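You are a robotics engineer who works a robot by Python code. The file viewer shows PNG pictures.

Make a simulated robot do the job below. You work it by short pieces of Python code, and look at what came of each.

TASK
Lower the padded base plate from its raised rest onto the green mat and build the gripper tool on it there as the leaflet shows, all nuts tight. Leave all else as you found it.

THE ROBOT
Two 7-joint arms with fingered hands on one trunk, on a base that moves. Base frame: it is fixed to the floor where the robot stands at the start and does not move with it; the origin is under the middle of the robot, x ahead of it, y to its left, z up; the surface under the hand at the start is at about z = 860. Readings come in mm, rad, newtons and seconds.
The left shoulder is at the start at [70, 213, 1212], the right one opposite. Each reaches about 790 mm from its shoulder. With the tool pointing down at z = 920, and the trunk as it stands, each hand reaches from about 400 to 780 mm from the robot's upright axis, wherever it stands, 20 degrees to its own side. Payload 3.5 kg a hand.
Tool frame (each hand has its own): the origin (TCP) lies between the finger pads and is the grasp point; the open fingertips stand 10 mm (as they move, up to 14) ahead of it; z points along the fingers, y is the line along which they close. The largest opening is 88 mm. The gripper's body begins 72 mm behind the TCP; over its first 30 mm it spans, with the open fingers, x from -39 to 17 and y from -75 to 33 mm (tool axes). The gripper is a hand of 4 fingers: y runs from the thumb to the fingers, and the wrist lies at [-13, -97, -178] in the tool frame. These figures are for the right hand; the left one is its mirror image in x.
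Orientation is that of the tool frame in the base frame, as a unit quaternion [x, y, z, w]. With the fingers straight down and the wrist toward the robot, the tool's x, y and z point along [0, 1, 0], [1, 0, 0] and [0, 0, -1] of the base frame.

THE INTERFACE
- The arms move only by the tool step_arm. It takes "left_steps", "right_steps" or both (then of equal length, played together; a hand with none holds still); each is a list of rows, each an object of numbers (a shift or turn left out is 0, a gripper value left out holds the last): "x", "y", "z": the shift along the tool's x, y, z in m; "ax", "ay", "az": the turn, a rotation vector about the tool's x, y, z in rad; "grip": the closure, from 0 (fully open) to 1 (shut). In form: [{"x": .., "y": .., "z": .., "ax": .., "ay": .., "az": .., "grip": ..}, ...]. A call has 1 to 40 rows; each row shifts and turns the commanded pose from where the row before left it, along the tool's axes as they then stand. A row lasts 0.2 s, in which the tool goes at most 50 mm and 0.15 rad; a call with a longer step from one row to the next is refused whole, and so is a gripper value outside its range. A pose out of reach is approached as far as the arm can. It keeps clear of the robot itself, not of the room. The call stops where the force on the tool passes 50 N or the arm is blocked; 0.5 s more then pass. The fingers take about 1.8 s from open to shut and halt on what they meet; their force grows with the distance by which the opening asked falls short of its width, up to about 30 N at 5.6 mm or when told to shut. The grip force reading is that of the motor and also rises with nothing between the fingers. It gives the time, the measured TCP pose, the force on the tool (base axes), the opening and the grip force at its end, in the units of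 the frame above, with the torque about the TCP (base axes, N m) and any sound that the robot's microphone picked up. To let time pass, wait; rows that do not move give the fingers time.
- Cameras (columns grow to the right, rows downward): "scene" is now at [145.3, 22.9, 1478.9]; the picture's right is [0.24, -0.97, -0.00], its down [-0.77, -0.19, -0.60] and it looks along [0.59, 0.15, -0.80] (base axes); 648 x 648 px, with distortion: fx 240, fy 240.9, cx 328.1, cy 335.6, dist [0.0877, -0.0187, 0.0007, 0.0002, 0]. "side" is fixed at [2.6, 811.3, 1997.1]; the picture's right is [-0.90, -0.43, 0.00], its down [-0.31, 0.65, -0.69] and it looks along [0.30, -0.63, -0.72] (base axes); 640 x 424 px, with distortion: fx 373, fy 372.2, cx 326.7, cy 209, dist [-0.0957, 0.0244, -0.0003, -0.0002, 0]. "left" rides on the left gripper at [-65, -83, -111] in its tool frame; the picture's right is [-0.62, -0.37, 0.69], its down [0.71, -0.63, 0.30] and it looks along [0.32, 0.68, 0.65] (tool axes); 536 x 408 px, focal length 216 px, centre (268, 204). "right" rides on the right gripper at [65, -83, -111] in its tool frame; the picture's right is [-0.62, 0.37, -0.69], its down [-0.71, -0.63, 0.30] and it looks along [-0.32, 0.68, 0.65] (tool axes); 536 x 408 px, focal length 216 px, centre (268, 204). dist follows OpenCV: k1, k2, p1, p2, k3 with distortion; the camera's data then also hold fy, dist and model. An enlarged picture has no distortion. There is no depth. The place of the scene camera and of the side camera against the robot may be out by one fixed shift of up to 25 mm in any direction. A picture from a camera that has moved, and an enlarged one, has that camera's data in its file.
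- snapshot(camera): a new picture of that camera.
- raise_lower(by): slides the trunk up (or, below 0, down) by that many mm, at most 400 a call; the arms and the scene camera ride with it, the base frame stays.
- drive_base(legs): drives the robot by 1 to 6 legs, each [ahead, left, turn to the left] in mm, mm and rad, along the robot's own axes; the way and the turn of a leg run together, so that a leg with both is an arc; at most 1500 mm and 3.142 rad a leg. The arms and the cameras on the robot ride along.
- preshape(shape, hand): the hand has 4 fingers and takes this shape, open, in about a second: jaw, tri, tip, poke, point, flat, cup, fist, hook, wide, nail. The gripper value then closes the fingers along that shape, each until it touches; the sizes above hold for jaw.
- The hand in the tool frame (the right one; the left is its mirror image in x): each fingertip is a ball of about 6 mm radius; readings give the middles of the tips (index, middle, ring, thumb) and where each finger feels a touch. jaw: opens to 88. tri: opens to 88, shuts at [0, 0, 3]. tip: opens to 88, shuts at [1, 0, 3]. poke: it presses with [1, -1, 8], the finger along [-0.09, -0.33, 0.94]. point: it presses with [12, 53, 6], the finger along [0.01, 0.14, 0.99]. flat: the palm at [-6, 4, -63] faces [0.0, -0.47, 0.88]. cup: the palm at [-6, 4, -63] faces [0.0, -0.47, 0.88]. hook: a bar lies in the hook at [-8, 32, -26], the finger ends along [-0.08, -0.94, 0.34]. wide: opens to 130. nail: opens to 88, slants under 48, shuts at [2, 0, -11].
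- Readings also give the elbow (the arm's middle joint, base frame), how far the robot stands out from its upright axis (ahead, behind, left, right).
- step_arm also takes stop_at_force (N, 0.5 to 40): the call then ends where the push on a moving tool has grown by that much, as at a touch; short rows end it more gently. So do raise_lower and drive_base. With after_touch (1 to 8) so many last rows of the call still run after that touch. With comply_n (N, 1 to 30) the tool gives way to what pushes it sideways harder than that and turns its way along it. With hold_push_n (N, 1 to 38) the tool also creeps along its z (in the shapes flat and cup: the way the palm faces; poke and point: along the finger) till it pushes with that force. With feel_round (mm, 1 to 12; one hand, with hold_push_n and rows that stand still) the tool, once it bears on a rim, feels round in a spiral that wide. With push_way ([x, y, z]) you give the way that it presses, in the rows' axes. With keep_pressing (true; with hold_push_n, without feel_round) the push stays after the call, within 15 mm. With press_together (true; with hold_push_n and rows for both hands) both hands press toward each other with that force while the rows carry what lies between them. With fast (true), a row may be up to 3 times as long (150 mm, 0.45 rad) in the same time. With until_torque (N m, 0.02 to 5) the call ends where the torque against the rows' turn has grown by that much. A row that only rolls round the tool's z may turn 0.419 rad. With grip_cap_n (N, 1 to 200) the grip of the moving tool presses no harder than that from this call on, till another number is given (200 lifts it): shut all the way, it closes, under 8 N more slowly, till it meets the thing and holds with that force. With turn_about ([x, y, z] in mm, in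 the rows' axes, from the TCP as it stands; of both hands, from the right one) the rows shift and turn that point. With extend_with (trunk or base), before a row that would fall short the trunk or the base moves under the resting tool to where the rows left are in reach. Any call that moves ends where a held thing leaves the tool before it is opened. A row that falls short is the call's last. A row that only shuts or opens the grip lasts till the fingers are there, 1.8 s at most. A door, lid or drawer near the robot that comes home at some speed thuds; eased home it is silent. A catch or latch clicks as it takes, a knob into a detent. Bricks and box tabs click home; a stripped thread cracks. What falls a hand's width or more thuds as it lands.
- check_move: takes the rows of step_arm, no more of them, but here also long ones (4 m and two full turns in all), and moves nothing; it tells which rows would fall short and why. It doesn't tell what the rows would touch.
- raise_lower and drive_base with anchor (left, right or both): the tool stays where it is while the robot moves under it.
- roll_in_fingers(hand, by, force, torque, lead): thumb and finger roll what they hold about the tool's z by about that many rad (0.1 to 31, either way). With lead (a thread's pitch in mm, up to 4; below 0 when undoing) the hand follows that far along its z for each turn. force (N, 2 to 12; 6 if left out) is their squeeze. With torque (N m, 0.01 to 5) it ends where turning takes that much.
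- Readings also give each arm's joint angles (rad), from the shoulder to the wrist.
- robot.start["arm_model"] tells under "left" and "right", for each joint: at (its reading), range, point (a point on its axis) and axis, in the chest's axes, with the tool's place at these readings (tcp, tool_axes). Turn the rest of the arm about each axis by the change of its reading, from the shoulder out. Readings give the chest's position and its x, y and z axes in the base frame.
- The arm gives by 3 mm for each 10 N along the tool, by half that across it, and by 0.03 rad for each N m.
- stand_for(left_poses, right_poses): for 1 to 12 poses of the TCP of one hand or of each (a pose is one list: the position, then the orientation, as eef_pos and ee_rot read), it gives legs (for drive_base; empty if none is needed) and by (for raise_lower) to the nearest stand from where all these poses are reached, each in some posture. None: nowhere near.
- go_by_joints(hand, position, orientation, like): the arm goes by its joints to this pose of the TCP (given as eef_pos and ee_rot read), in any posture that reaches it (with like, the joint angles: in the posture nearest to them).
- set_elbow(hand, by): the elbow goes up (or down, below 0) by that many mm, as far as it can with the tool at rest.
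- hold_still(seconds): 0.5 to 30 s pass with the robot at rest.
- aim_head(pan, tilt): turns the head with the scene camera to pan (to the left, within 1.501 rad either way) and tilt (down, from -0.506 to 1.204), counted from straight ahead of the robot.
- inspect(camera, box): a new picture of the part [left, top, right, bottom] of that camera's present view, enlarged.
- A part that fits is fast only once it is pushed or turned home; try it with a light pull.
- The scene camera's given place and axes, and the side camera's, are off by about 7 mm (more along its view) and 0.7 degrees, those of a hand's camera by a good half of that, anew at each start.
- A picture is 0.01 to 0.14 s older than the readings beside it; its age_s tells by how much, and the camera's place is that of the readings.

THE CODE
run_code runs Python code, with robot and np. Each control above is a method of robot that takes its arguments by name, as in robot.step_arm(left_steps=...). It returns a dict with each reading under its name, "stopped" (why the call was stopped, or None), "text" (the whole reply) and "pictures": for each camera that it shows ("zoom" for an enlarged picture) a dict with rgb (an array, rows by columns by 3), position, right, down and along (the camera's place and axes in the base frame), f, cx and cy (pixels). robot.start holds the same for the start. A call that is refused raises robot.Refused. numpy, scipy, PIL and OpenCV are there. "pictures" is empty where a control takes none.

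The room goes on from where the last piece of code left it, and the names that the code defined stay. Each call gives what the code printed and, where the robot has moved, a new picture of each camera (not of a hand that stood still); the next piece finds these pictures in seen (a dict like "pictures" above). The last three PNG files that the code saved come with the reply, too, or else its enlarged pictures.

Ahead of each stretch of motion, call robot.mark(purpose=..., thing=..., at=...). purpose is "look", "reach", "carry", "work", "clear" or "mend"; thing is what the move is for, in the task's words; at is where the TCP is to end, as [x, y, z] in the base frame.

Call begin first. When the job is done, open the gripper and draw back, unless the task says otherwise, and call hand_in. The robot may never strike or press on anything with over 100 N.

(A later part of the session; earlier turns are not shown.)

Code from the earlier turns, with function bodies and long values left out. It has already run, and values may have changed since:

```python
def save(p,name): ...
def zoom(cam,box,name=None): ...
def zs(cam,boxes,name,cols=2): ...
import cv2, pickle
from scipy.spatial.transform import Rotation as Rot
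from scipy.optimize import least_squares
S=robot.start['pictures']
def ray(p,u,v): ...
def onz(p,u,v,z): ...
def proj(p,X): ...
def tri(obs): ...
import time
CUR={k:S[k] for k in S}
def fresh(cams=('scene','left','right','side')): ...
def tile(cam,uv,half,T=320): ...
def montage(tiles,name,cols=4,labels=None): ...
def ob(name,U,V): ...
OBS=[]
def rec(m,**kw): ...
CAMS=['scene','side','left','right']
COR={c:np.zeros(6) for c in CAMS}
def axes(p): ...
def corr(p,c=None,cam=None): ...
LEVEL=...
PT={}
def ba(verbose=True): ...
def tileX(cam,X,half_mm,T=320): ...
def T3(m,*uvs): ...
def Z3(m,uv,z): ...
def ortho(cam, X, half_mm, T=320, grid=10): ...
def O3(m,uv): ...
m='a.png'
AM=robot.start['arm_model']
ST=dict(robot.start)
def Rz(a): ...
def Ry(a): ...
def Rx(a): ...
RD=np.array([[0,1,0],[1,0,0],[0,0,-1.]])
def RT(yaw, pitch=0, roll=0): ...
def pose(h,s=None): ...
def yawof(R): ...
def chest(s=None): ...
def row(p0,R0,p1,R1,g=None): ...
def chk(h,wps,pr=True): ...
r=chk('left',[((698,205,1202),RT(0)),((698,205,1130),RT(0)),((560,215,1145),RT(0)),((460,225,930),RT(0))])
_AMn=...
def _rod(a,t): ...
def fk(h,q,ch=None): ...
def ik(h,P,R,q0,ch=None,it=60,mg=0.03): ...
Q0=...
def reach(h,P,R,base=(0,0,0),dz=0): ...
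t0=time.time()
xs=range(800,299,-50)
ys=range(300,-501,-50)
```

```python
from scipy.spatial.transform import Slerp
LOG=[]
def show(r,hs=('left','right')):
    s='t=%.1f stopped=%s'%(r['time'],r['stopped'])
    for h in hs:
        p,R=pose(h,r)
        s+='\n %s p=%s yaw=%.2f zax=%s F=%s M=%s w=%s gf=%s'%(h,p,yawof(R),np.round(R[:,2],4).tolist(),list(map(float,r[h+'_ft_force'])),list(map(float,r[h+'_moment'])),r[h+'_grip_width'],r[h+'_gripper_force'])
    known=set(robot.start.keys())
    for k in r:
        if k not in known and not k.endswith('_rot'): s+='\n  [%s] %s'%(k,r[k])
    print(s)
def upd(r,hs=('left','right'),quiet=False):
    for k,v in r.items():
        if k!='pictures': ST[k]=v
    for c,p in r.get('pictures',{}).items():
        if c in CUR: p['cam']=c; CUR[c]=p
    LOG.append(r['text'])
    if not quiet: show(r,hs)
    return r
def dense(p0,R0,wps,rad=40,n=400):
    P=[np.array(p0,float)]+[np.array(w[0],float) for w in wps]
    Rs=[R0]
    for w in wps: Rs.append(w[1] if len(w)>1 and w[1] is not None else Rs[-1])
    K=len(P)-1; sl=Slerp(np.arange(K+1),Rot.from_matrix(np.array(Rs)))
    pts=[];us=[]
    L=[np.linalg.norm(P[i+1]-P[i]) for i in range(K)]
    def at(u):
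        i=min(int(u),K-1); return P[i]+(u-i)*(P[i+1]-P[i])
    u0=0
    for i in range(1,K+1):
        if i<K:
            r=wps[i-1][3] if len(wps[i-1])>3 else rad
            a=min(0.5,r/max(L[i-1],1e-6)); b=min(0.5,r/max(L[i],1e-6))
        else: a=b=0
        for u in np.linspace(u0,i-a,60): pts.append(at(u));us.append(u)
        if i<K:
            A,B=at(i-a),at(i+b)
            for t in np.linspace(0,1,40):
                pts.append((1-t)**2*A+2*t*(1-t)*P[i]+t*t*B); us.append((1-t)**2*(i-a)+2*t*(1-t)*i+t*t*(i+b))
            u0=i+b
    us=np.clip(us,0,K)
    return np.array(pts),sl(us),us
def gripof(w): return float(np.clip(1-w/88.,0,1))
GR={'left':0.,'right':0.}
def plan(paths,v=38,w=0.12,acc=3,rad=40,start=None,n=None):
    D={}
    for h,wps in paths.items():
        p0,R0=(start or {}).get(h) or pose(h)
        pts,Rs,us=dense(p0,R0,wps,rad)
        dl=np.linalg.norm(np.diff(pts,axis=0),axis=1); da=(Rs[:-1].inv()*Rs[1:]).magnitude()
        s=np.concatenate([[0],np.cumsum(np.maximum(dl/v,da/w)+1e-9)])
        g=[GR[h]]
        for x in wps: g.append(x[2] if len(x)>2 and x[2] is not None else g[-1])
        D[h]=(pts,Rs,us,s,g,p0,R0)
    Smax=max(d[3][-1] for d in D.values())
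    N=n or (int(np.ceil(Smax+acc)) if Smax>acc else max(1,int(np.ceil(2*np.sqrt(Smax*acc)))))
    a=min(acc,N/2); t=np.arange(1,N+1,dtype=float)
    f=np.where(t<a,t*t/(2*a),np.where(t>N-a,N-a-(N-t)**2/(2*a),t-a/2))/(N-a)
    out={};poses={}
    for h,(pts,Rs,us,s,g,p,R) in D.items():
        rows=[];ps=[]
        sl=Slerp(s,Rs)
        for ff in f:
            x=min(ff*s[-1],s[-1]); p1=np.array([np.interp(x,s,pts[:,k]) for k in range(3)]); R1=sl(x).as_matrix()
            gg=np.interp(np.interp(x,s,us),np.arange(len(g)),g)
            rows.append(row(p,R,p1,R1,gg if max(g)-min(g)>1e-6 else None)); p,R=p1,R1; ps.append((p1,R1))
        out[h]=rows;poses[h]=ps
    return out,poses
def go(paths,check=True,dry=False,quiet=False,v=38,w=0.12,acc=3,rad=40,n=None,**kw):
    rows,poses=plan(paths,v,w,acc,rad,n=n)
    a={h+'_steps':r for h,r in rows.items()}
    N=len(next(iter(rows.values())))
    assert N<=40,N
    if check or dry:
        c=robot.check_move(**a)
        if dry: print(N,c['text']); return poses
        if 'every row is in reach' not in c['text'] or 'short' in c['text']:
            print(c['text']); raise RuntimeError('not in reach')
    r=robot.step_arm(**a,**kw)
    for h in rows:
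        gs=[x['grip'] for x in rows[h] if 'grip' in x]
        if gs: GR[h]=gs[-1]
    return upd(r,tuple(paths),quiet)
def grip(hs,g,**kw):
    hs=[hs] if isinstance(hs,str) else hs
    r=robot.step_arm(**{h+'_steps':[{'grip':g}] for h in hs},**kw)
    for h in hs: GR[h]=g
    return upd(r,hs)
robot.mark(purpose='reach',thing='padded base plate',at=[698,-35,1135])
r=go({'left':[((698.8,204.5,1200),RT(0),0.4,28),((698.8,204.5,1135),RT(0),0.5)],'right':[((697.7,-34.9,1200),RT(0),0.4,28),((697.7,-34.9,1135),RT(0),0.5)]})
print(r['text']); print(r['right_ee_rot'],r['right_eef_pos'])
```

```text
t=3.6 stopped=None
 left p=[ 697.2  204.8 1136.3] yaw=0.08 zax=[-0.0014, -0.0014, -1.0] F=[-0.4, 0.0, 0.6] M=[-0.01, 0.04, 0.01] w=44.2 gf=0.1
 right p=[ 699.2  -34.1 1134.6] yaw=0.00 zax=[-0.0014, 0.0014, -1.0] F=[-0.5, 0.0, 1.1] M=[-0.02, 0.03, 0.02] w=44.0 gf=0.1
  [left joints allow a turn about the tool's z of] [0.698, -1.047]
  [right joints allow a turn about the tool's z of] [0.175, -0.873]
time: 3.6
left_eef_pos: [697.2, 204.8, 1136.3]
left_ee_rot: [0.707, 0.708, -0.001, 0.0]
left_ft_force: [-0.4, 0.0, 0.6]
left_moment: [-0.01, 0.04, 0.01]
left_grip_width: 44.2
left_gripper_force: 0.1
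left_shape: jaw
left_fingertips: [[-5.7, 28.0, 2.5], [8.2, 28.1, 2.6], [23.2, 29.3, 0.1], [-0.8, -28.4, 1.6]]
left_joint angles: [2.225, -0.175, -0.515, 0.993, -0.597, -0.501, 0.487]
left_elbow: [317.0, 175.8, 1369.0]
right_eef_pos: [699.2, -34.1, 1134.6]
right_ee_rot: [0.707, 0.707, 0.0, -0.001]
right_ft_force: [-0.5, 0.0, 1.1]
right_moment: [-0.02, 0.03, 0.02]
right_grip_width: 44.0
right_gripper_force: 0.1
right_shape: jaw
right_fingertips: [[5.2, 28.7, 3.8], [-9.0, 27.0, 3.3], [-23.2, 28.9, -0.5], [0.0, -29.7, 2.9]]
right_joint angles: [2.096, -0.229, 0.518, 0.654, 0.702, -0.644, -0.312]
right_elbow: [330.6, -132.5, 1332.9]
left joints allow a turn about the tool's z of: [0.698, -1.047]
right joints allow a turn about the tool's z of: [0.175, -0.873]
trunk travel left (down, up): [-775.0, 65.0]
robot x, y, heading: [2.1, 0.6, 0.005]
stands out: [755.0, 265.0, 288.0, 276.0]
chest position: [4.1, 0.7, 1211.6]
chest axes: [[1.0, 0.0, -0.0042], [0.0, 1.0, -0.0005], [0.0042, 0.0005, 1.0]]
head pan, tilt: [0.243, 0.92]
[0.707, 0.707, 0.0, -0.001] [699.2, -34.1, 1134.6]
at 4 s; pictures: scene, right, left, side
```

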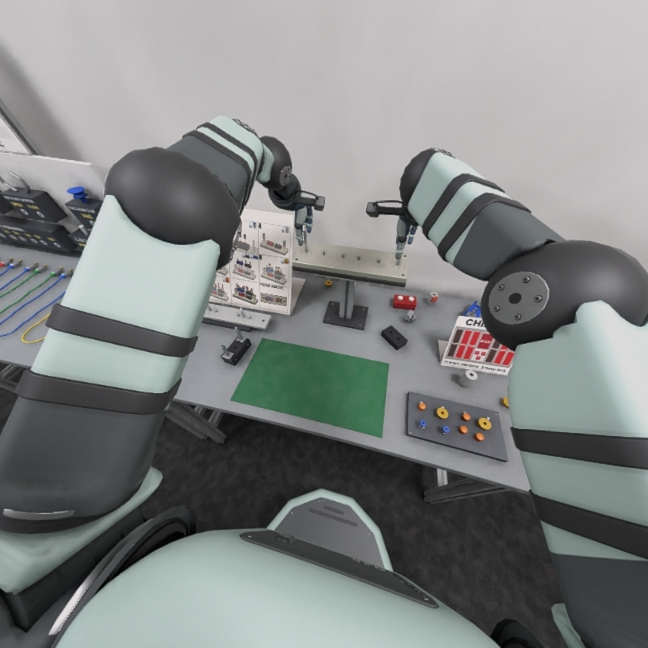

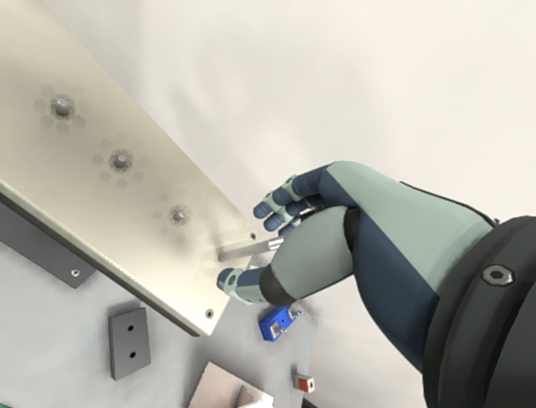

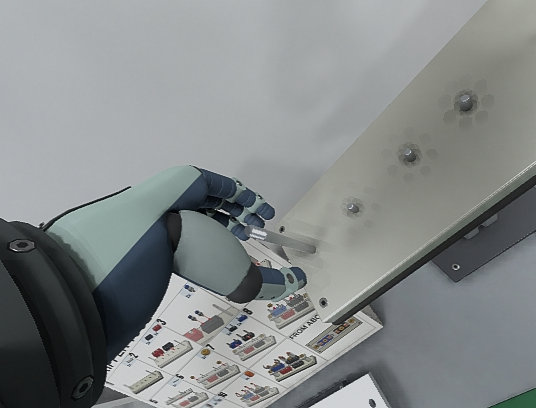

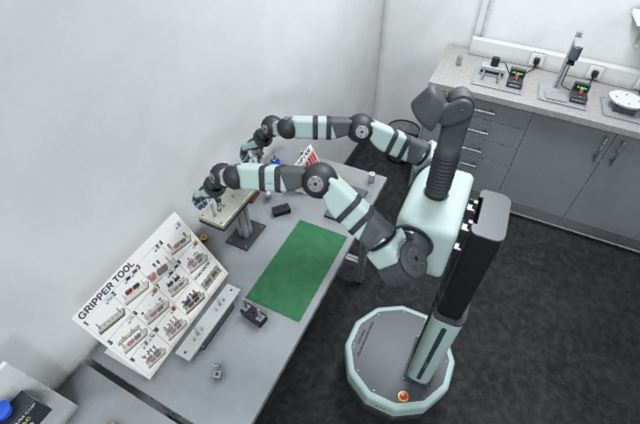

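```python
def draw(t,pts,col=(0,255,0),r=4,lines=None,raw=False):
    if 'f' not in t: return t
    q=t if raw else corr(t); im=np.ascontiguousarray(t['rgb'].copy())
    uv=proj(q,np.array(pts,float))-0.5
    if lines is None:
        for u,v in uv:
            if abs(u)<1e4 and abs(v)<1e4: cv2.drawMarker(im,(int(round(u)),int(round(v))),col,cv2.MARKER_CROSS,2*r+1,1)
    else:
        for i,j in lines: cv2.line(im,tuple(int(round(x*16)) for x in uv[i]),tuple(int(round(x*16)) for x in uv[j]),col,1,cv2.LINE_AA,4)
    t2=dict(t);t2['rgb']=im;return t2
def tips(h):
    p,R=pose(h); return np.array(ST[h+'_fingertips'])@R.T+p
ts=[]
for h,s in (('left','studL'),('right','studR')):
    for c in (h,'scene','side'):
        t=tileX(c,PT[s]-[0,0,28],48,420); ts.append(draw(draw(t,tips(h)),[PT[s],PT[s]-[0,0,74]],(255,0,0)))
montage(ts,'a.png',cols=3)
ts=[draw(tileX(c,PT[n],12),[PT[n]],(255,0,0)) for c,ns in (('left',['pNL','pFL','fNL','bR']),('right',['pNR','pFR','fNR','redR']),('scene',['pNL','pNR','tNL','mNL'])) for n in ns]
montage(ts,'b.png')
for c in CUR: print(c,np.round(CUR[c]['position'],2).tolist(),np.round(CUR[c]['along'],4).tolist())
for h in ('left','right'):
    p,R=pose(h); print(R.T@(CUR[h]['position']-p),np.round(R.T@CUR[h]['along'],4).tolist()); p,R=pose(h,robot.start); print(R.T@(S[h]['position']-p),np.round(R.T@S[h]['along'],4).tolist())
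```

```text
scene [145.3, 22.9, 1478.9] [0.5868, 0.146, -0.7964]
right [380.2, -48.3, 1313.6] [0.6834, -0.3242, -0.654]
left [382.5, 248.6, 1313.6] [0.6821, 0.3245, -0.6554]
side [2.6, 811.3, 1997.1] [0.2954, -0.6281, -0.7199]
[  44.  -314.9 -176.9] [0.3245, 0.6835, 0.654]
[ -66.4  -83.3 -111.5] [0.3235, 0.6844, 0.6535]
[ -13.9 -319.3 -178.6] [-0.3251, 0.6843, 0.6526]
[  66.6  -83.6 -111.8] [-0.3242, 0.6834, 0.654]
at 4 s; pictures: a.png, b.png
```

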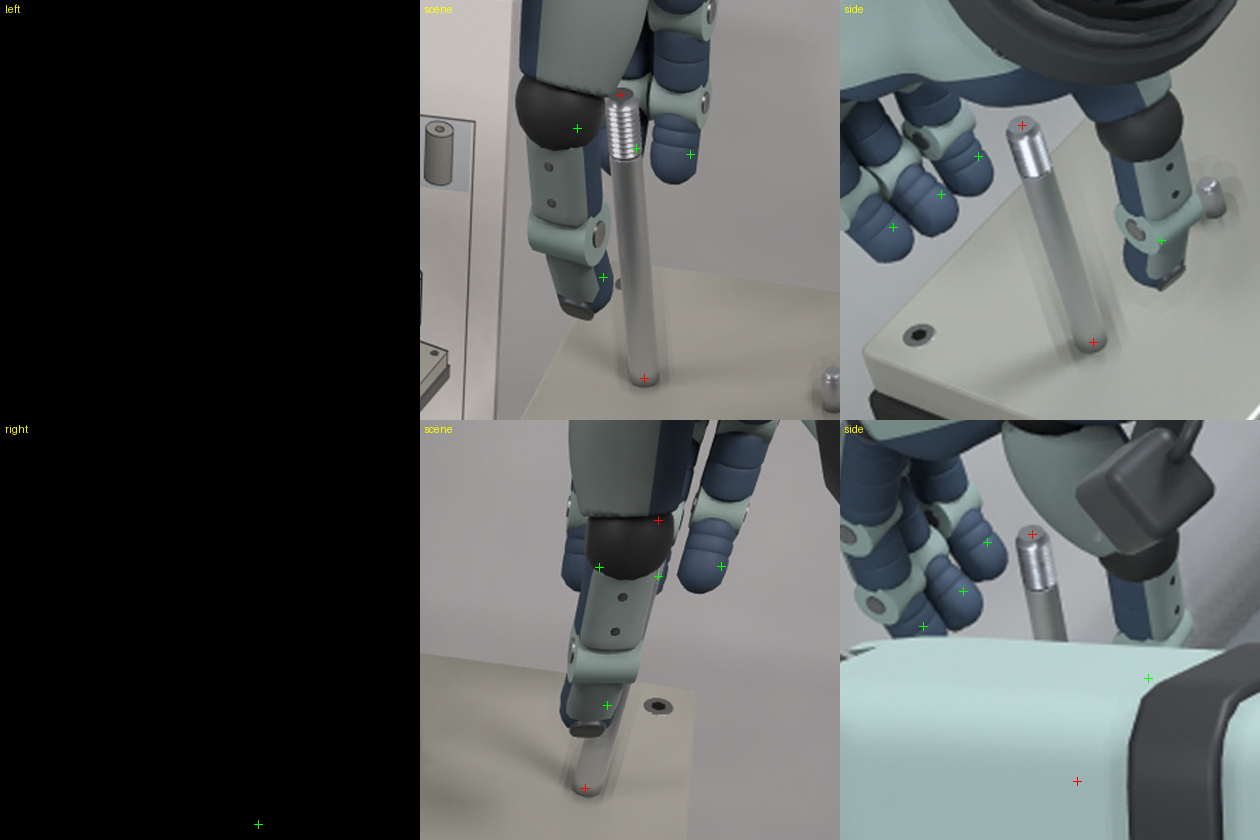

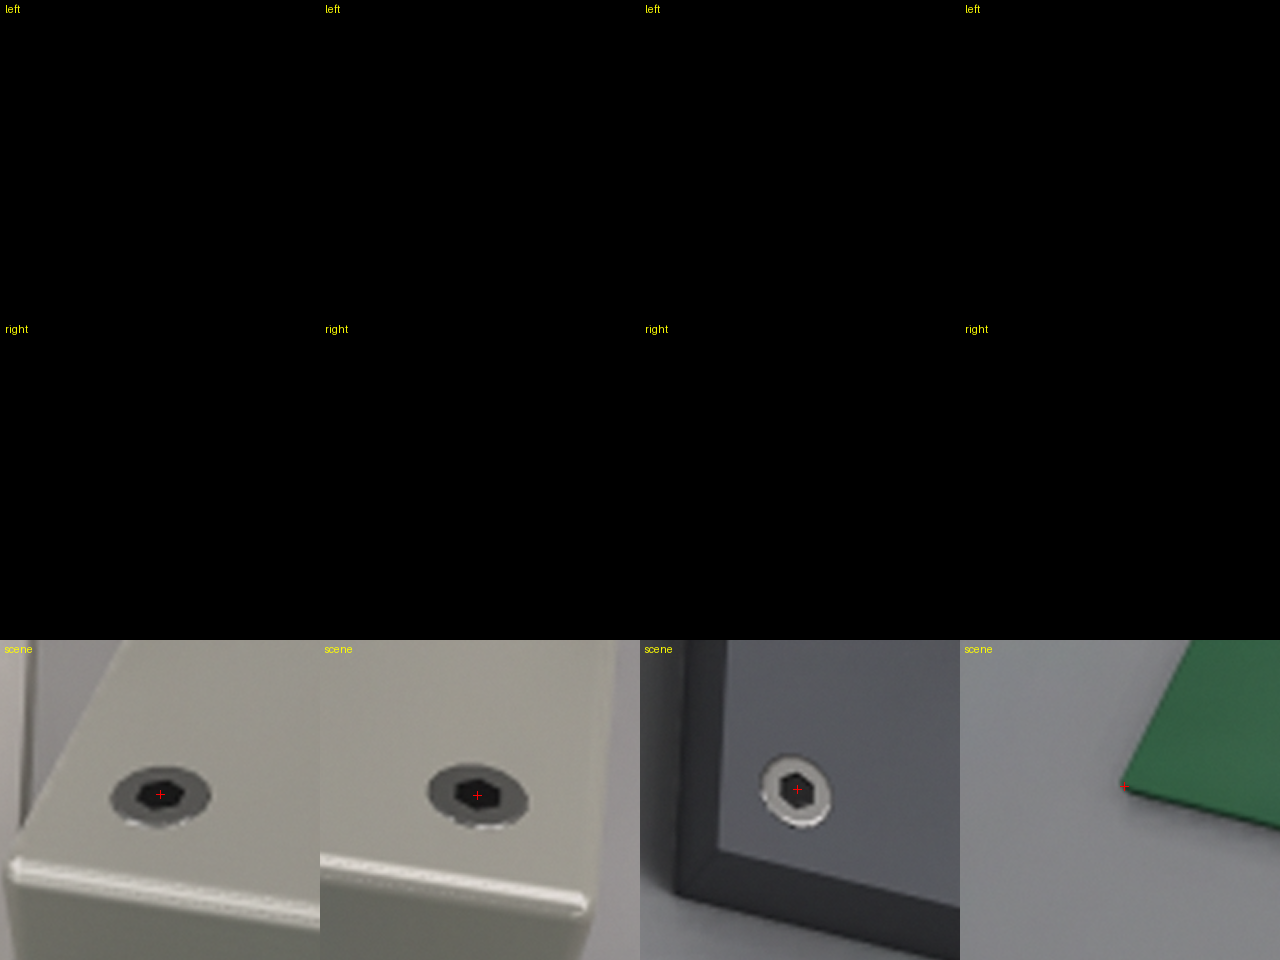

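```python
def sync():
    for c in ('scene','left','right','side'):
        p=robot.snapshot(camera=c)['pictures'][c]; p['cam']=c; CUR[c]=p
sync()
for h in ('left','right'):
    p,R=pose(h); print(R.T@(CUR[h]['position']-p),np.round(R.T@CUR[h]['along'],4).tolist())
print(CUR['scene']['position'],np.round(CUR['scene']['along'],4).tolist())
ts=[]
for h,s in (('left','studL'),('right','studR')):
    for c in (h,'scene','side'):
        t=tileX(c,PT[s]-[-8,0,28],42,420); ts.append(draw(draw(t,tips(h)),[PT[s],PT[s]-[0,0,74]],(255,0,0)))
montage(ts,'a.png',cols=3)
ts=[draw(tileX(c,PT[n],12),[PT[n]],(255,0,0)) for c,ns in (('left',['pNL','pFL','fNL','bR']),('right',['pNR','pFR','fNR','fFR'])) for n in ns]
montage(ts,'b.png')
```

```text
[ -65.7  -82.3 -110.3] [0.3234, 0.6843, 0.6537]
[  66.2  -83.2 -112.5] [-0.3248, 0.6829, 0.6544]
[ 148.    23.6 1478.5] [0.5854, 0.1457, -0.7976]
at 4 s; pictures: a.png, b.png
```

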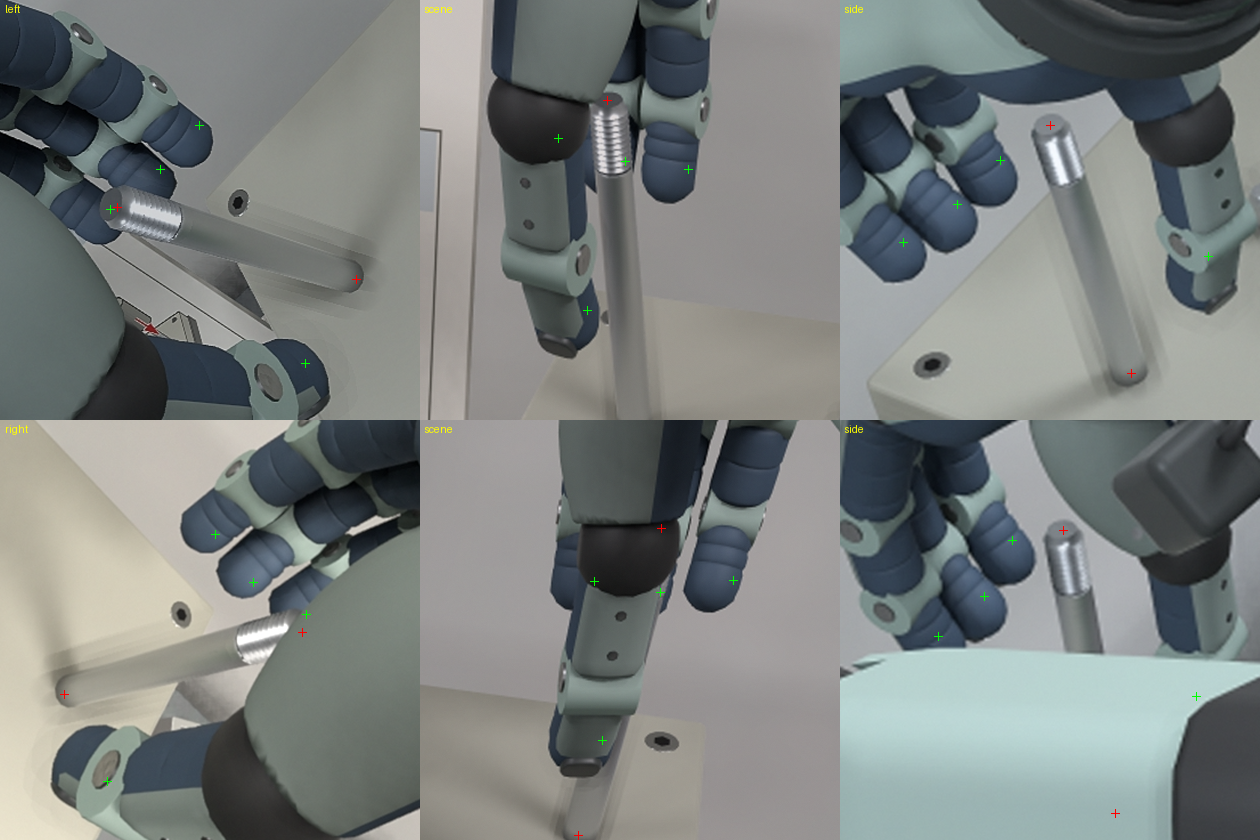

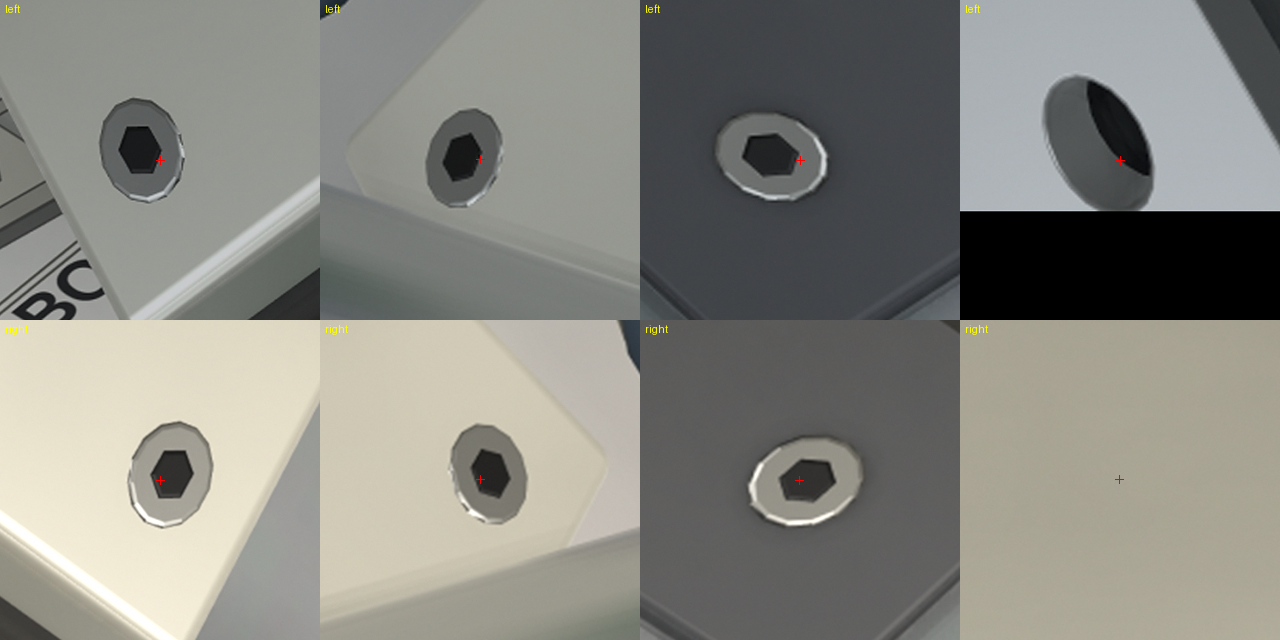

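```python
rec('b.png',pNL=(141,150),pFL=(463,158),fNL=(771,156),bR=(1098,145))
rec('b.png',pNR=(171.5,474),pFR=(490.5,473),fNR=(807,481))
rec('a.png',Li0=(187,141),Lt0=(296,371),Ri0=(208,526),Rm0=(245,571))
rec('a.png',Li0=(670,176),Rr0=(711,585),Ri0=(577,583))
rec('a.png',Li0=(988,177),Lm0=(948,223),Lr0=(896,253),Rr0=(1008,557),Rm0=(979,613))
PRI={}
for h,H in (('left','L'),('right','R')):
    for k,X in zip('imrt',tips(h)): PRI[H+k+'0']=(X,1.0)
def ba(verbose=True,only=None):
    names=sorted({o[0] for o in OBS})
    names=[n for n in names if sum(o[0]==n for o in OBS)>=2 or n in PRI]
    X0=[PT[n] if n in PT else (PRI[n][0] if n in PRI else tri([(corr(o[1]),o[2],o[3]) for o in OBS if o[0]==n])[0]) for n in names]
    x0=np.concatenate([np.concatenate([COR[c] for c in CAMS]),np.ravel(X0)])
    ob_=[o for o in OBS if o[0] in names]
    idx=np.array([names.index(o[0]) for o in ob_]); ci=np.array([CAMS.index(o[1]['cam']) for o in ob_])
    Rs=np.array([axes(o[1]) for o in ob_]); Ps=np.array([o[1]['position'] for o in ob_])
    xy=np.array([[(o[2]-o[1]['cx'])/o[1]['f'],(o[3]-o[1]['cy'])/o[1]['f']] for o in ob_])
    sg=np.array([0.6 if o[0] in PRI else 0.2 for o in ob_])
    def res(x,det=False):
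        C=x[:24].reshape(4,6); X=x[24:].reshape(-1,3); P=dict(zip(names,X))
        dR=Rot.from_rotvec(C[:,3:]).as_matrix()
        c=np.einsum('nji,nj->ni',Rs,X[idx]-Ps)-C[ci,:3]; c=np.einsum('nji,nj->ni',dR[ci],c)
        e=(c[:,:2]/c[:,2:]-xy)*c[:,2:]
        if det: return e
        r=list((e/sg[:,None]).ravel())
        for i,cn in enumerate(CAMS):
            st,sr=(12,0.008) if cn in('scene','side') else (2.5,0.005)
            r+=list(C[i,:3]/st)+list(C[i,3:]/sr)
        for g in LEVEL:
            g=[n for n in g if n in P]
            if len(g)>1:
                z=np.array([P[n][2] for n in g]); r+=list((z-z.mean())/0.3)
        for n,(Xp,s) in PRI.items():
            if n in P: r+=list((P[n]-Xp)/s)
        return np.array(r)
    s=least_squares(res,x0,x_scale=np.concatenate([np.tile([1,1,1,.002,.002,.002],4),np.ones(len(x0)-24)]))
    for i,c in enumerate(CAMS): COR[c]=s.x[6*i:6*i+6]
    PT.update(dict(zip(names,s.x[24:].reshape(-1,3))))
    e=res(s.x,True)
    if verbose:
        print('rms',np.sqrt((e**2).mean()))
        for c in CAMS: print(c,COR[c][:3],np.degrees(COR[c][3:]).round(2).tolist())
        for n in names:
            if only is None or n in only: print(n,PT[n],[(o[1]['cam'][:2],round(float(np.linalg.norm(e[i])),1)) for i,o in enumerate(ob_) if o[0]==n],(PT[n]-PRI[n][0]) if n in PRI else '')
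PT0=dict(PT)
ba()
print('mean shift',np.mean([PT[n]-PT0[n] for n in PT0],0))
```

```text
rms 0.1618395628586482
scene [13.6 -0.   0.3] [-0.13, 0.2, 0.33]
side [  3.8 -10.4  23.9] [-0.37, -0.32, -0.01]
left [ 1.1  1.5 -3.5] [-0.14, -0.46, -0.38]
right [3.5 3.1 3.4] [0.24, 0.5, 0.39]
Li0 [ 725.3  200.  1133.5] [('le', 0.3), ('sc', 0.5), ('si', 0.6)] [ 0.1  0.9 -0.3]
Lm0 [ 725.4  213.6 1133.4] [('si', 0.2)] [ 0.1  0.5 -0.3]
Lr0 [ 726.6  227.6 1136.5] [('si', 0.2)] [ 0.1 -0.5  0.4]
Lt0 [ 668.6  203.  1134.1] [('le', 0.4)] [-0.2 -1.  -0.6]
Ri0 [ 728.   -28.8 1131.4] [('ri', 0.4), ('sc', 0.4)] [0.1 0.1 0.6]
Rm0 [ 726.5  -42.8 1131.4] [('ri', 0.6), ('si', 0.4)] [0.3 0.3 0.1]
Rr0 [ 727.8  -56.4 1135.1] [('sc', 0.4), ('si', 0.2)] [-0.3  0.9  0.1]
bL [591.  573.2 892.3] [('sc', 0.1), ('si', 0.1)] 
bR [590.7 329.5 892.4] [('sc', 0.1), ('le', 0.2), ('si', 0.3), ('le', 0.3)] 
fFL [736.9 136.5 869. ] [('le', 0.0), ('sc', 0.0)] 
fFR [736.9  26.3 868.9] [('sc', 0.1), ('ri', 0.1)] 
fNL [664.8 136.6 868.9] [('sc', 0.1), ('le', 0.3), ('ri', 0.0), ('le', 0.4)] 
fNR [664.4  26.3 869. ] [('sc', 0.0), ('le', 0.2), ('ri', 0.2), ('ri', 0.5)] 
gK [476.6 368.7 890.6] [('le', 0.0), ('si', 0.0), ('sc', 0.0)] 
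mFL [545.2 321.3 861.8] [('sc', 0.3), ('le', 0.2), ('si', 0.1)] 
mFR [545.1 -78.2 861.8] [('sc', 0.1), ('ri', 0.1)] 
mNL [335.4 321.1 861.7] [('sc', 0.4), ('le', 0.2), ('si', 0.2)] 
mNR [335.4 -77.6 861.6] [('sc', 0.1), ('ri', 0.1), ('si', 0.0)] 
nT1 [ 421.2 -209.4  888.5] [('ri', 0.1), ('sc', 0.1)] 
nT2 [ 420.3 -301.1  888.4] [('ri', 0.1), ('sc', 0.1)] 
nutB [836.2 174.5 873.8] [('sc', 0.1), ('le', 0.1)] 
nutR [ 497.9 -374.6  874.6] [('sc', 0.1), ('ri', 0.1)] 
pFL [ 738.5  219.3 1089.3] [('le', 0.0), ('si', 0.2), ('le', 0.1)] 
pFR [ 738.2  -56.3 1089.4] [('sc', 0.1), ('ri', 0.2), ('si', 0.1), ('ri', 0.1)] 
pNL [ 660.6  219.3 1089.1] [('sc', 0.3), ('si', 0.1), ('le', 0.1), ('le', 0.2)] 
pNR [ 660.3  -56.1 1089.2] [('sc', 0.0), ('ri', 0.1), ('si', 0.1), ('ri', 0.1)] 
redL [793.9 -87.6 895.7] [('le', 0.0), ('ri', 0.0), ('sc', 0.0)] 
redR [ 796.  -123.5  895.7] [('le', 0.3), ('ri', 0.4), ('sc', 0.4)] 
studL [ 698.8  203.3 1163.4] [('sc', 0.1), ('le', 0.2), ('si', 0.1)] 
studR [ 698.2  -39.9 1163.6] [('sc', 0.2), ('ri', 0.3), ('si', 0.1)] 
tFR [ 458.6 -337.6  874.2] [('sc', 0.0), ('ri', 0.0)] 
tNL [ 360.9 -138.9  874.1] [('sc', 0.2), ('ri', 0.2), ('si', 0.2)] 
mean shift [ 1.4 -3.4  0.7]
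at 4 s; pictures: none, as the robot has not moved
```

```python
HE={'left':[],'right':[]}
def he_add():
    for h in HE:
        p,R=pose(h); c=CUR[h]
        e=(R.T@(c['position']-p),R.T@axes(c))
        if not HE[h] or np.abs(HE[h][-1][0]-e[0]).max()>1e-6: HE[h].append(e)
for h in HE:
    p,R=pose(h,robot.start); HE[h].append((R.T@(S[h]['position']-p),R.T@axes(S[h])))
he_add()
def rel(h,d,dR=None):
    p,R=pose(h); return (p+np.array(d,float),R if dR is None else dR@R)
go({'left':[rel('left',(1.4,-3.3,0))+(0.72,)],'right':[rel('right',(-0.8,-3.8,0))+(0.72,)]},n=3,check=False,quiet=True)
r=grip(['left','right'],1.0)
print(ST['left_fingertips'],ST['right_fingertips'])
robot.mark(purpose='carry',thing='padded base plate',at=[478,-28,935])
r=go({'left':[rel('left',(0,0,14))],'right':[rel('right',(0,0,14))]},n=5,check=False)
sync(); he_add()
ts=[]
for h,s in (('left','studL'),('right','studR')):
    for c in (h,'scene','side'):
        t=tileX(c,PT[s]-[-8,0,38],62,420); ts.append(draw(draw(t,tips(h)),[PT[s],PT[s]-[0,0,74]],(255,0,0)))
montage(ts,'a.png',cols=3)
```

```text
t=8.0 stopped=None
 left p=[ 697.1  202.5 1136.9] yaw=0.08 zax=[-0.0042, 0.0014, -1.0] F=[-2.3, 1.0, -0.2] M=[0.04, 0.04, 0.0] w=0.9 gf=29.9
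 right p=[ 693.5  -38.  1135.9] yaw=-0.00 zax=[-0.0042, -0.0014, -1.0] F=[-3.5, 0.6, 0.5] M=[0.0, 0.0, 0.01] w=0.1 gf=29.6
  [left_mean force] [-0.85, -0.01, 0.17]
  [left_touch] [[-2.3, 10.0, -12.6], [6.4, 5.8, 0.1], None, None]
  [right_mean force] [-0.58, 0.13, 0.01]
  [left joints allow a turn about the tool's z of] [0.698, -1.047]
  [right joints allow a turn about the tool's z of] [0.175, -0.873]
[[-5.6, -1.7, 0.4], [8.1, 3.0, 1.4], [22.9, -0.5, 0.9], [1.1, 3.0, -1.5]] [[4.2, -2.4, 0.7], [-9.5, 2.8, 1.1], [-23.0, 0.3, -0.1], [-2.5, 3.5, -1.7]]
t=9.5 stopped=None
 left p=[ 698.2  201.2 1150. ] yaw=0.08 zax=[-0.0014, -0.0014, -1.0] F=[-2.4, -0.5, -0.4] M=[-0.03, -0.03, 0.0] w=0.1 gf=29.3
 right p=[ 695.3  -39.6 1148.9] yaw=0.00 zax=[-0.0042, 0.0014, -1.0] F=[-2.2, 0.6, -0.4] M=[-0.01, -0.03, -0.02] w=0.1 gf=29.7
  [left_touch] [None, [9.2, 14.9, -10.0], None, None]
  [left joints allow a turn about the tool's z of] [0.698, -1.047]
  [right joints allow a turn about the tool's z of] [0.175, -0.873]
at 10 s; pictures: scene, right, left, side, a.png
```

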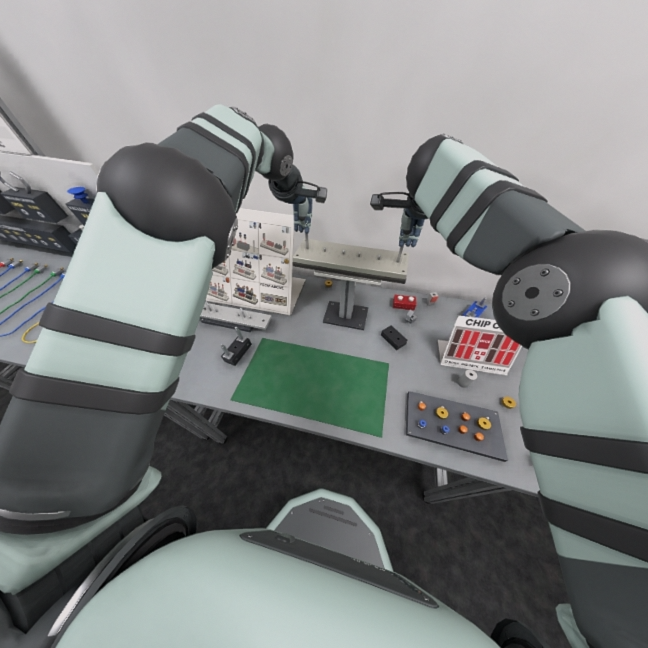

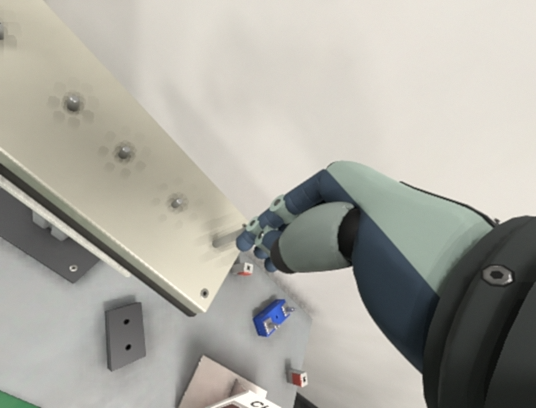

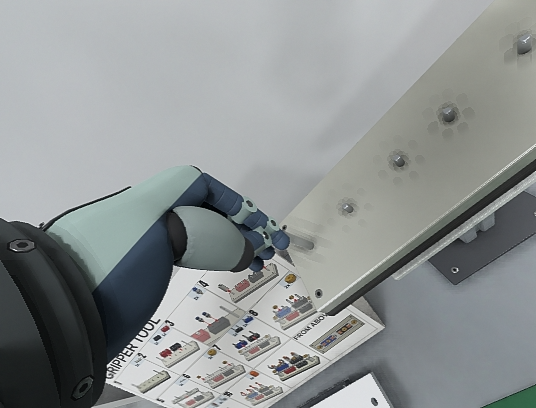

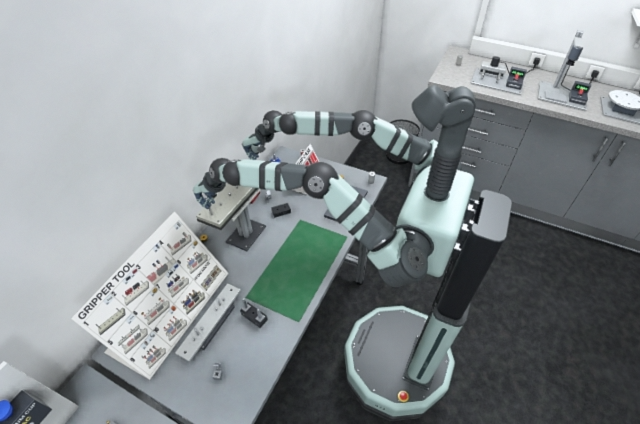

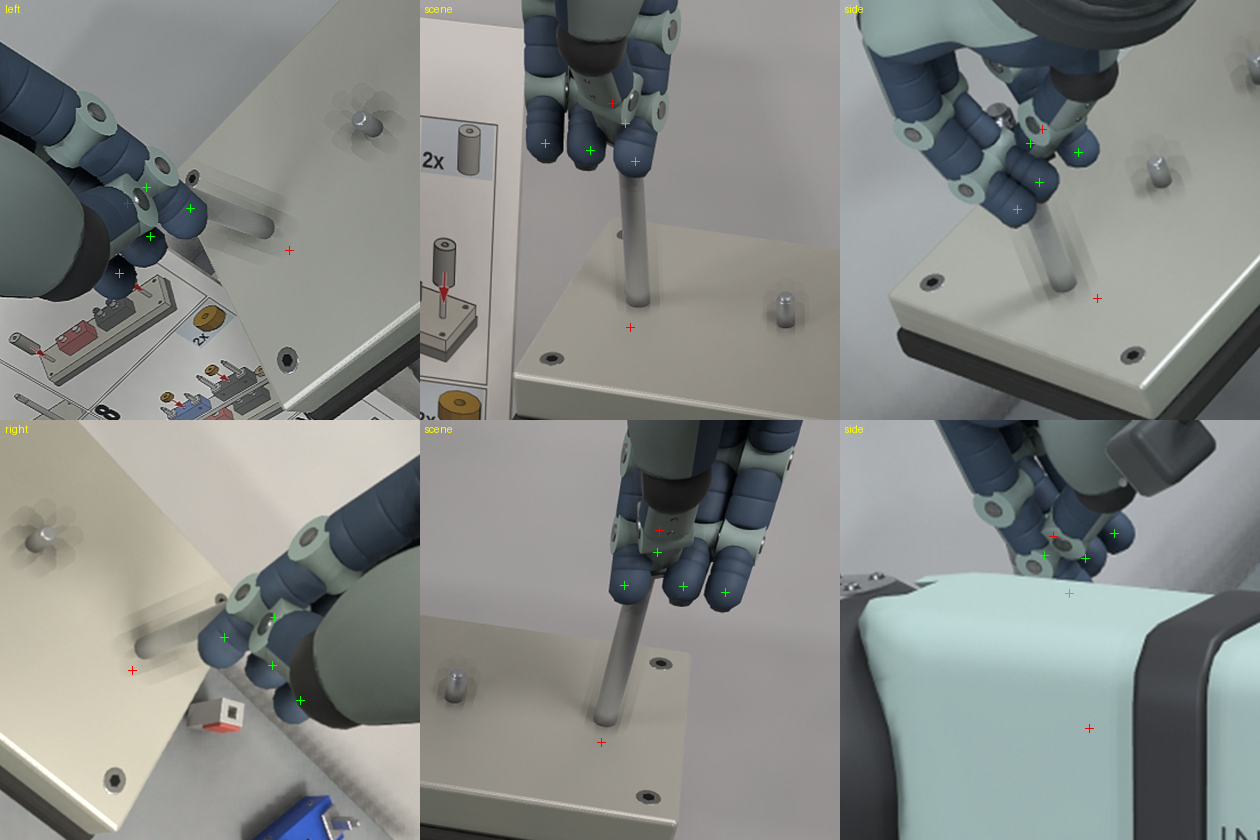

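```python
ts=[draw(tileX(c,PT[n]+[8,0,0],22),[PT[n]],(255,0,0)) for n,cs in (('pNL',('left','scene','side')),('pFL',('side',)),('pNR',('right','scene')),('pFR',('right','scene'))) for c in cs]
montage(ts,'b.png')
ts=[tileX(c,X,h,420) for c,X,h in [('left',(660,130,1060),70),('right',(660,40,1060),70),('scene',(660,80,1060),100),('side',(705,203,1155),30),('side',(705,-40,1155),30),('scene',(705,203,1150),30)]]
montage(ts,'a.png',cols=3)
print(ST['left_fingertips'],ST['right_fingertips'])
```

```text
[[-4.8, -3.2, 1.2], [10.0, -0.4, 1.3], [23.0, -2.7, -0.3], [1.2, 8.2, -3.5]] [[6.0, -4.2, -0.4], [-11.1, 1.4, 0.7], [-23.3, -1.1, -0.5], [-1.9, 9.0, -4.4]]
at 10 s; pictures: b.png, a.png
```

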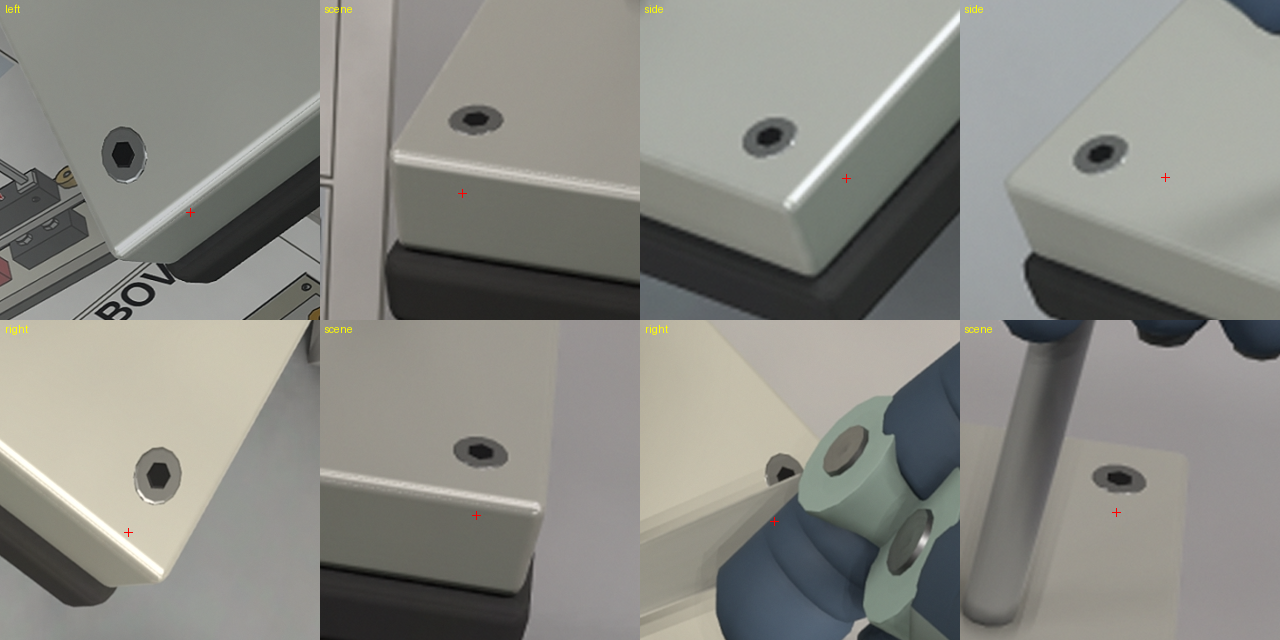

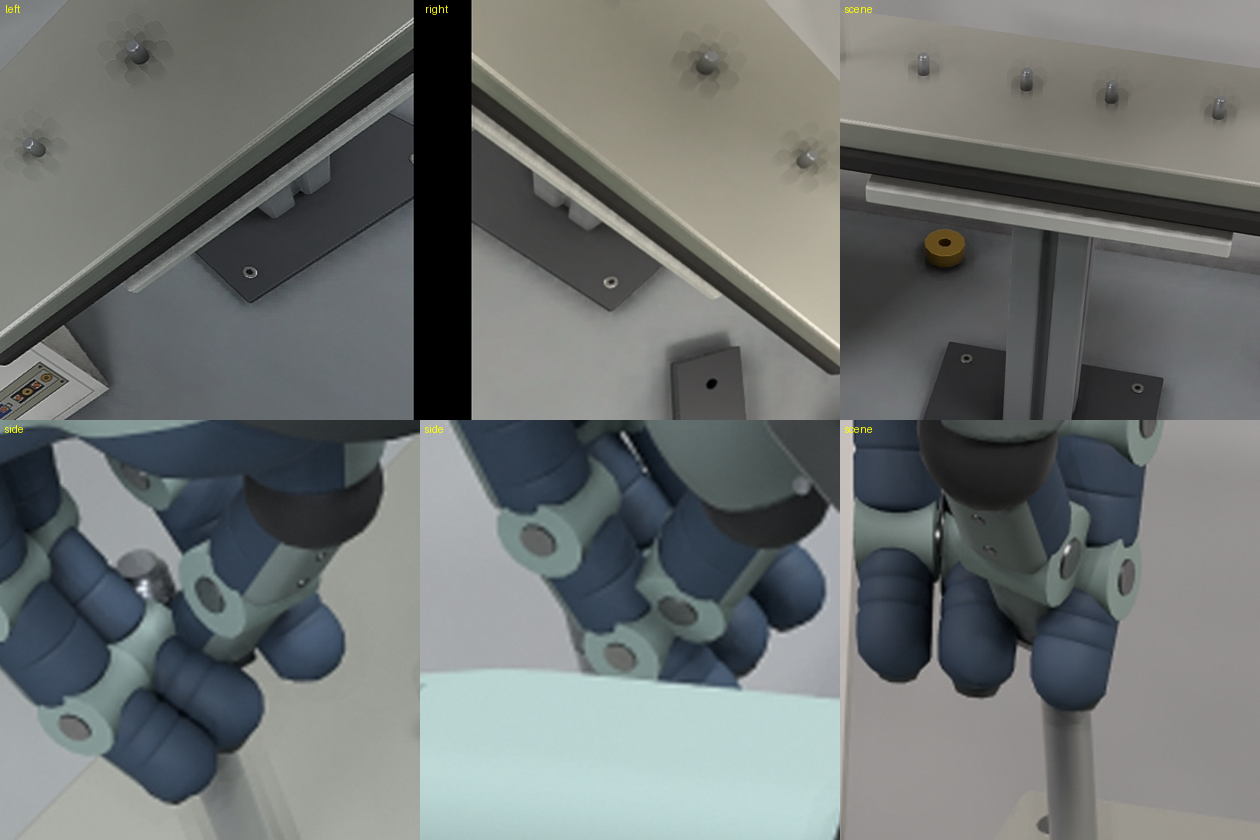

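```python
m='b.png'
print('pNL',T3(m,(123.5,155),(475.5,119),(769.5,136)),PT['pNL'])
print('pNR',T3(m,(158.5,475),(481,452)),PT['pNR'])
print('pFR',T3(m,(785,475),(1119,478)),Z3(m,(1119,478),1089.3),PT['pFR'])
print('pFL',Z3(m,(1100.5,153.5),1089.3),PT['pFL'])
m='a.png'
print('rest top NL',T3(m,(126,285),(866,187)),'NR',T3(m,(724,293),(1231,244)))
print('pins',T3(m,(31,145),(923,57)),T3(m,(133,47),(1026,72)),T3(m,(711,58),(1112,85)),T3(m,(811,155),(1220,100)))
print(LOG[-2]); print(LOG[-1])
```

```text
pNL (array([ 670.8,  220.8, 1094.4]), [0.7, 0.7, 0.4]) [ 660.6  219.3 1089.1]
pNR (array([ 667.5,  -54.3, 1093.9]), [0.9, 0.9]) [ 660.3  -56.1 1089.2]
pFR (array([ 746.1,  -55.3, 1088.9]), [1.1, 1.1]) [ 746.7  -56.2 1089.3] [ 738.2  -56.3 1089.4]
pFL [ 749.8  219.5 1089.3] [ 738.5  219.3 1089.3]
rest top NL (array([ 656.8,  171.9, 1059.3]), [0.4, 0.4]) NR (array([ 656.5,   -7.6, 1059.2]), [0.3, 0.3])
pins (array([ 707.9,  155.5, 1101.2]), [0.7, 0.7]) (array([ 709.1,  104.2, 1099.9]), [0.5, 0.5]) (array([ 706.8,   61.6, 1101.3]), [0.2, 0.2]) (array([ 706. ,   10.5, 1101.8]), [0.6, 0.6])
time: 8.0
left_eef_pos: [697.1, 202.5, 1136.9]
left_ee_rot: [0.707, 0.708, -0.001, -0.002]
left_ft_force: [-2.3, 1.0, -0.2]
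left_mean force: [-0.85, -0.01, 0.17]
left_moment: [0.04, 0.04, 0.0]
left_grip_width: 0.9
left_gripper_force: 29.9
left_shape: jaw
left_fingertips: [[-5.6, -1.7, 0.4], [8.1, 3.0, 1.4], [22.9, -0.5, 0.9], [1.1, 3.0, -1.5]]
left_touch: [[-2.3, 10.0, -12.6], [6.4, 5.8, 0.1], -, -]
left_joint angles: [2.218, -0.175, -0.508, 0.979, -0.593, -0.513, 0.492]
left_elbow: [318.1, 177.4, 1368.7]
right_eef_pos: [693.5, -38.0, 1135.9]
right_ee_rot: [0.707, 0.707, -0.002, -0.001]
right_ft_force: [-3.5, 0.6, 0.5]
right_mean force: [-0.58, 0.13, 0.01]
right_moment: [0.0, 0.0, 0.01]
right_grip_width: 0.1
right_gripper_force: 29.6
right_shape: jaw
right_fingertips: [[4.2, -2.4, 0.7], [-9.5, 2.8, 1.1], [-23.0, 0.3, -0.1], [-2.5, 3.5, -1.7]]
right_joint angles: [2.122, -0.199, 0.546, 0.719, 0.709, -0.609, -0.314]
right_elbow: [327.0, -140.2, 1341.6]
left joints allow a turn about the tool's z of: [0.698, -1.047]
right joints allow a turn about the tool's z of: [0.175, -0.873]
trunk travel left (down, up): [-775.0, 65.0]
robot x, y, heading: [1.9, 0.6, 0.005]
stands out: [738.0, 265.0, 286.0, 274.0]
chest position: [3.8, 1.0, 1211.0]
chest axes: [[1.0, 0.0002, -0.0029], [-0.0002, 1.0, -0.001], [0.0029, 0.001, 1.0]]
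head pan, tilt: [0.243, 0.92]
time: 9.5
left_eef_pos: [698.2, 201.2, 1150.0]
left_ee_rot: [0.707, 0.708, -0.001, 0.0]
left_ft_force: [-2.4, -0.5, -0.4]
left_moment: [-0.03, -0.03, 0.0]
left_grip_width: 0.1
left_gripper_force: 29.3
left_shape: jaw
left_fingertips: [[-4.8, -3.2, 1.2], [10.0, -0.4, 1.3], [23.0, -2.7, -0.3], [1.2, 8.2, -3.5]]
left_touch: [-, [9.2, 14.9, -10.0], -, -]
left_joint angles: [2.236, -0.164, -0.501, 0.953, -0.6, -0.548, 0.497]
left_elbow: [316.3, 177.7, 1370.4]
right_eef_pos: [695.3, -39.6, 1148.9]
right_ee_rot: [0.707, 0.707, -0.001, -0.002]
right_ft_force: [-2.2, 0.6, -0.4]
right_moment: [-0.01, -0.03, -0.02]
right_grip_width: 0.1
right_gripper_force: 29.7
right_shape: jaw
right_fingertips: [[6.0, -4.2, -0.4], [-11.1, 1.4, 0.7], [-23.3, -1.1, -0.5], [-1.9, 9.0, -4.4]]
right_joint angles: [2.133, -0.213, 0.522, 0.675, 0.709, -0.663, -0.321]
right_elbow: [327.6, -136.5, 1341.7]
left joints allow a turn about the tool's z of: [0.698, -1.047]
right joints allow a turn about the tool's z of: [0.175, -0.873]
trunk travel left (down, up): [-775.0, 65.0]
robot x, y, heading: [2.1, 0.6, 0.005]
stands out: [736.0, 265.0, 287.0, 275.0]
chest position: [3.5, 0.3, 1211.2]
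chest axes: [[1.0, -0.0001, -0.0033], [0.0001, 1.0, -0.0004], [0.0033, 0.0004, 1.0]]
head pan, tilt: [0.243, 0.92]
at 10 s; pictures: none, as the robot has not moved
```

```python
robot.mark(purpose='mend',thing='padded base plate',at=[692,-45,1192])
r=go({h:[rel(h,(-9,0,8)),rel(h,(-9,0,42))] for h in ('left','right')},v=7,acc=2,rad=8,check=False)
for h in ('left','right'):
    r=upd(robot.preshape(shape='wide',hand=h),(h,)); GR[h]=0
print(ST['left_fingertips'],ST['right_fingertips'])
sync(); he_add()
ts=[draw(tileX(c,PT[n]+[8,0,0],22),[PT[n]],(255,0,0)) for n,cs in (('pNL',('left','scene','side')),('pFL',('side',)),('pNR',('right','scene')),('pFR',('right','scene'))) for c in cs]
ts+=[draw(tileX(c,PT[n],12),[PT[n]],(255,0,0)) for c,n in (('scene','tNL'),('scene','fNL'),('left','fNL'),('right','fNR'))]
montage(ts,'b.png')
```

```text
t=11.8 stopped=None
 left p=[ 690.6  200.7 1193.6] yaw=0.08 zax=[-0.0014, -0.0014, -1.0] F=[0.4, -0.4, -0.1] M=[-0.02, 0.03, 0.05] w=0.1 gf=29.8
 right p=[ 686.   -39.5 1192.2] yaw=0.00 zax=[-0.0028, 0.0, -1.0] F=[0.2, 0.0, 0.5] M=[0.0, -0.02, 0.0] w=0.1 gf=29.7
  [left joints allow a turn about the tool's z of] [0.698, -1.047]
  [right joints allow a turn about the tool's z of] [0.175, -0.873]
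t=12.7 stopped=None
 left p=[ 690.5  200.9 1193.3] yaw=0.08 zax=[-0.0014, -0.0014, -1.0] F=[0.8, -0.3, -0.1] M=[0.01, -0.02, 0.0] w=125.1 gf=0.0
t=13.6 stopped=None
 right p=[ 686.1  -39.8 1192.2] yaw=0.00 zax=[-0.0028, 0.0, -1.0] F=[0.6, 0.2, 0.0] M=[-0.03, 0.02, -0.01] w=126.3 gf=0.0
[[-5.6, 69.6, -11.8], [8.8, 70.8, -10.5], [23.0, 72.3, -13.8], [-0.5, -71.4, -12.2]] [[5.3, 69.2, -10.3], [-10.6, 67.2, -9.0], [-24.6, 67.3, -10.1], [-1.7, -66.5, -8.3]]
at 14 s; pictures: scene, right, left, side, b.png
```

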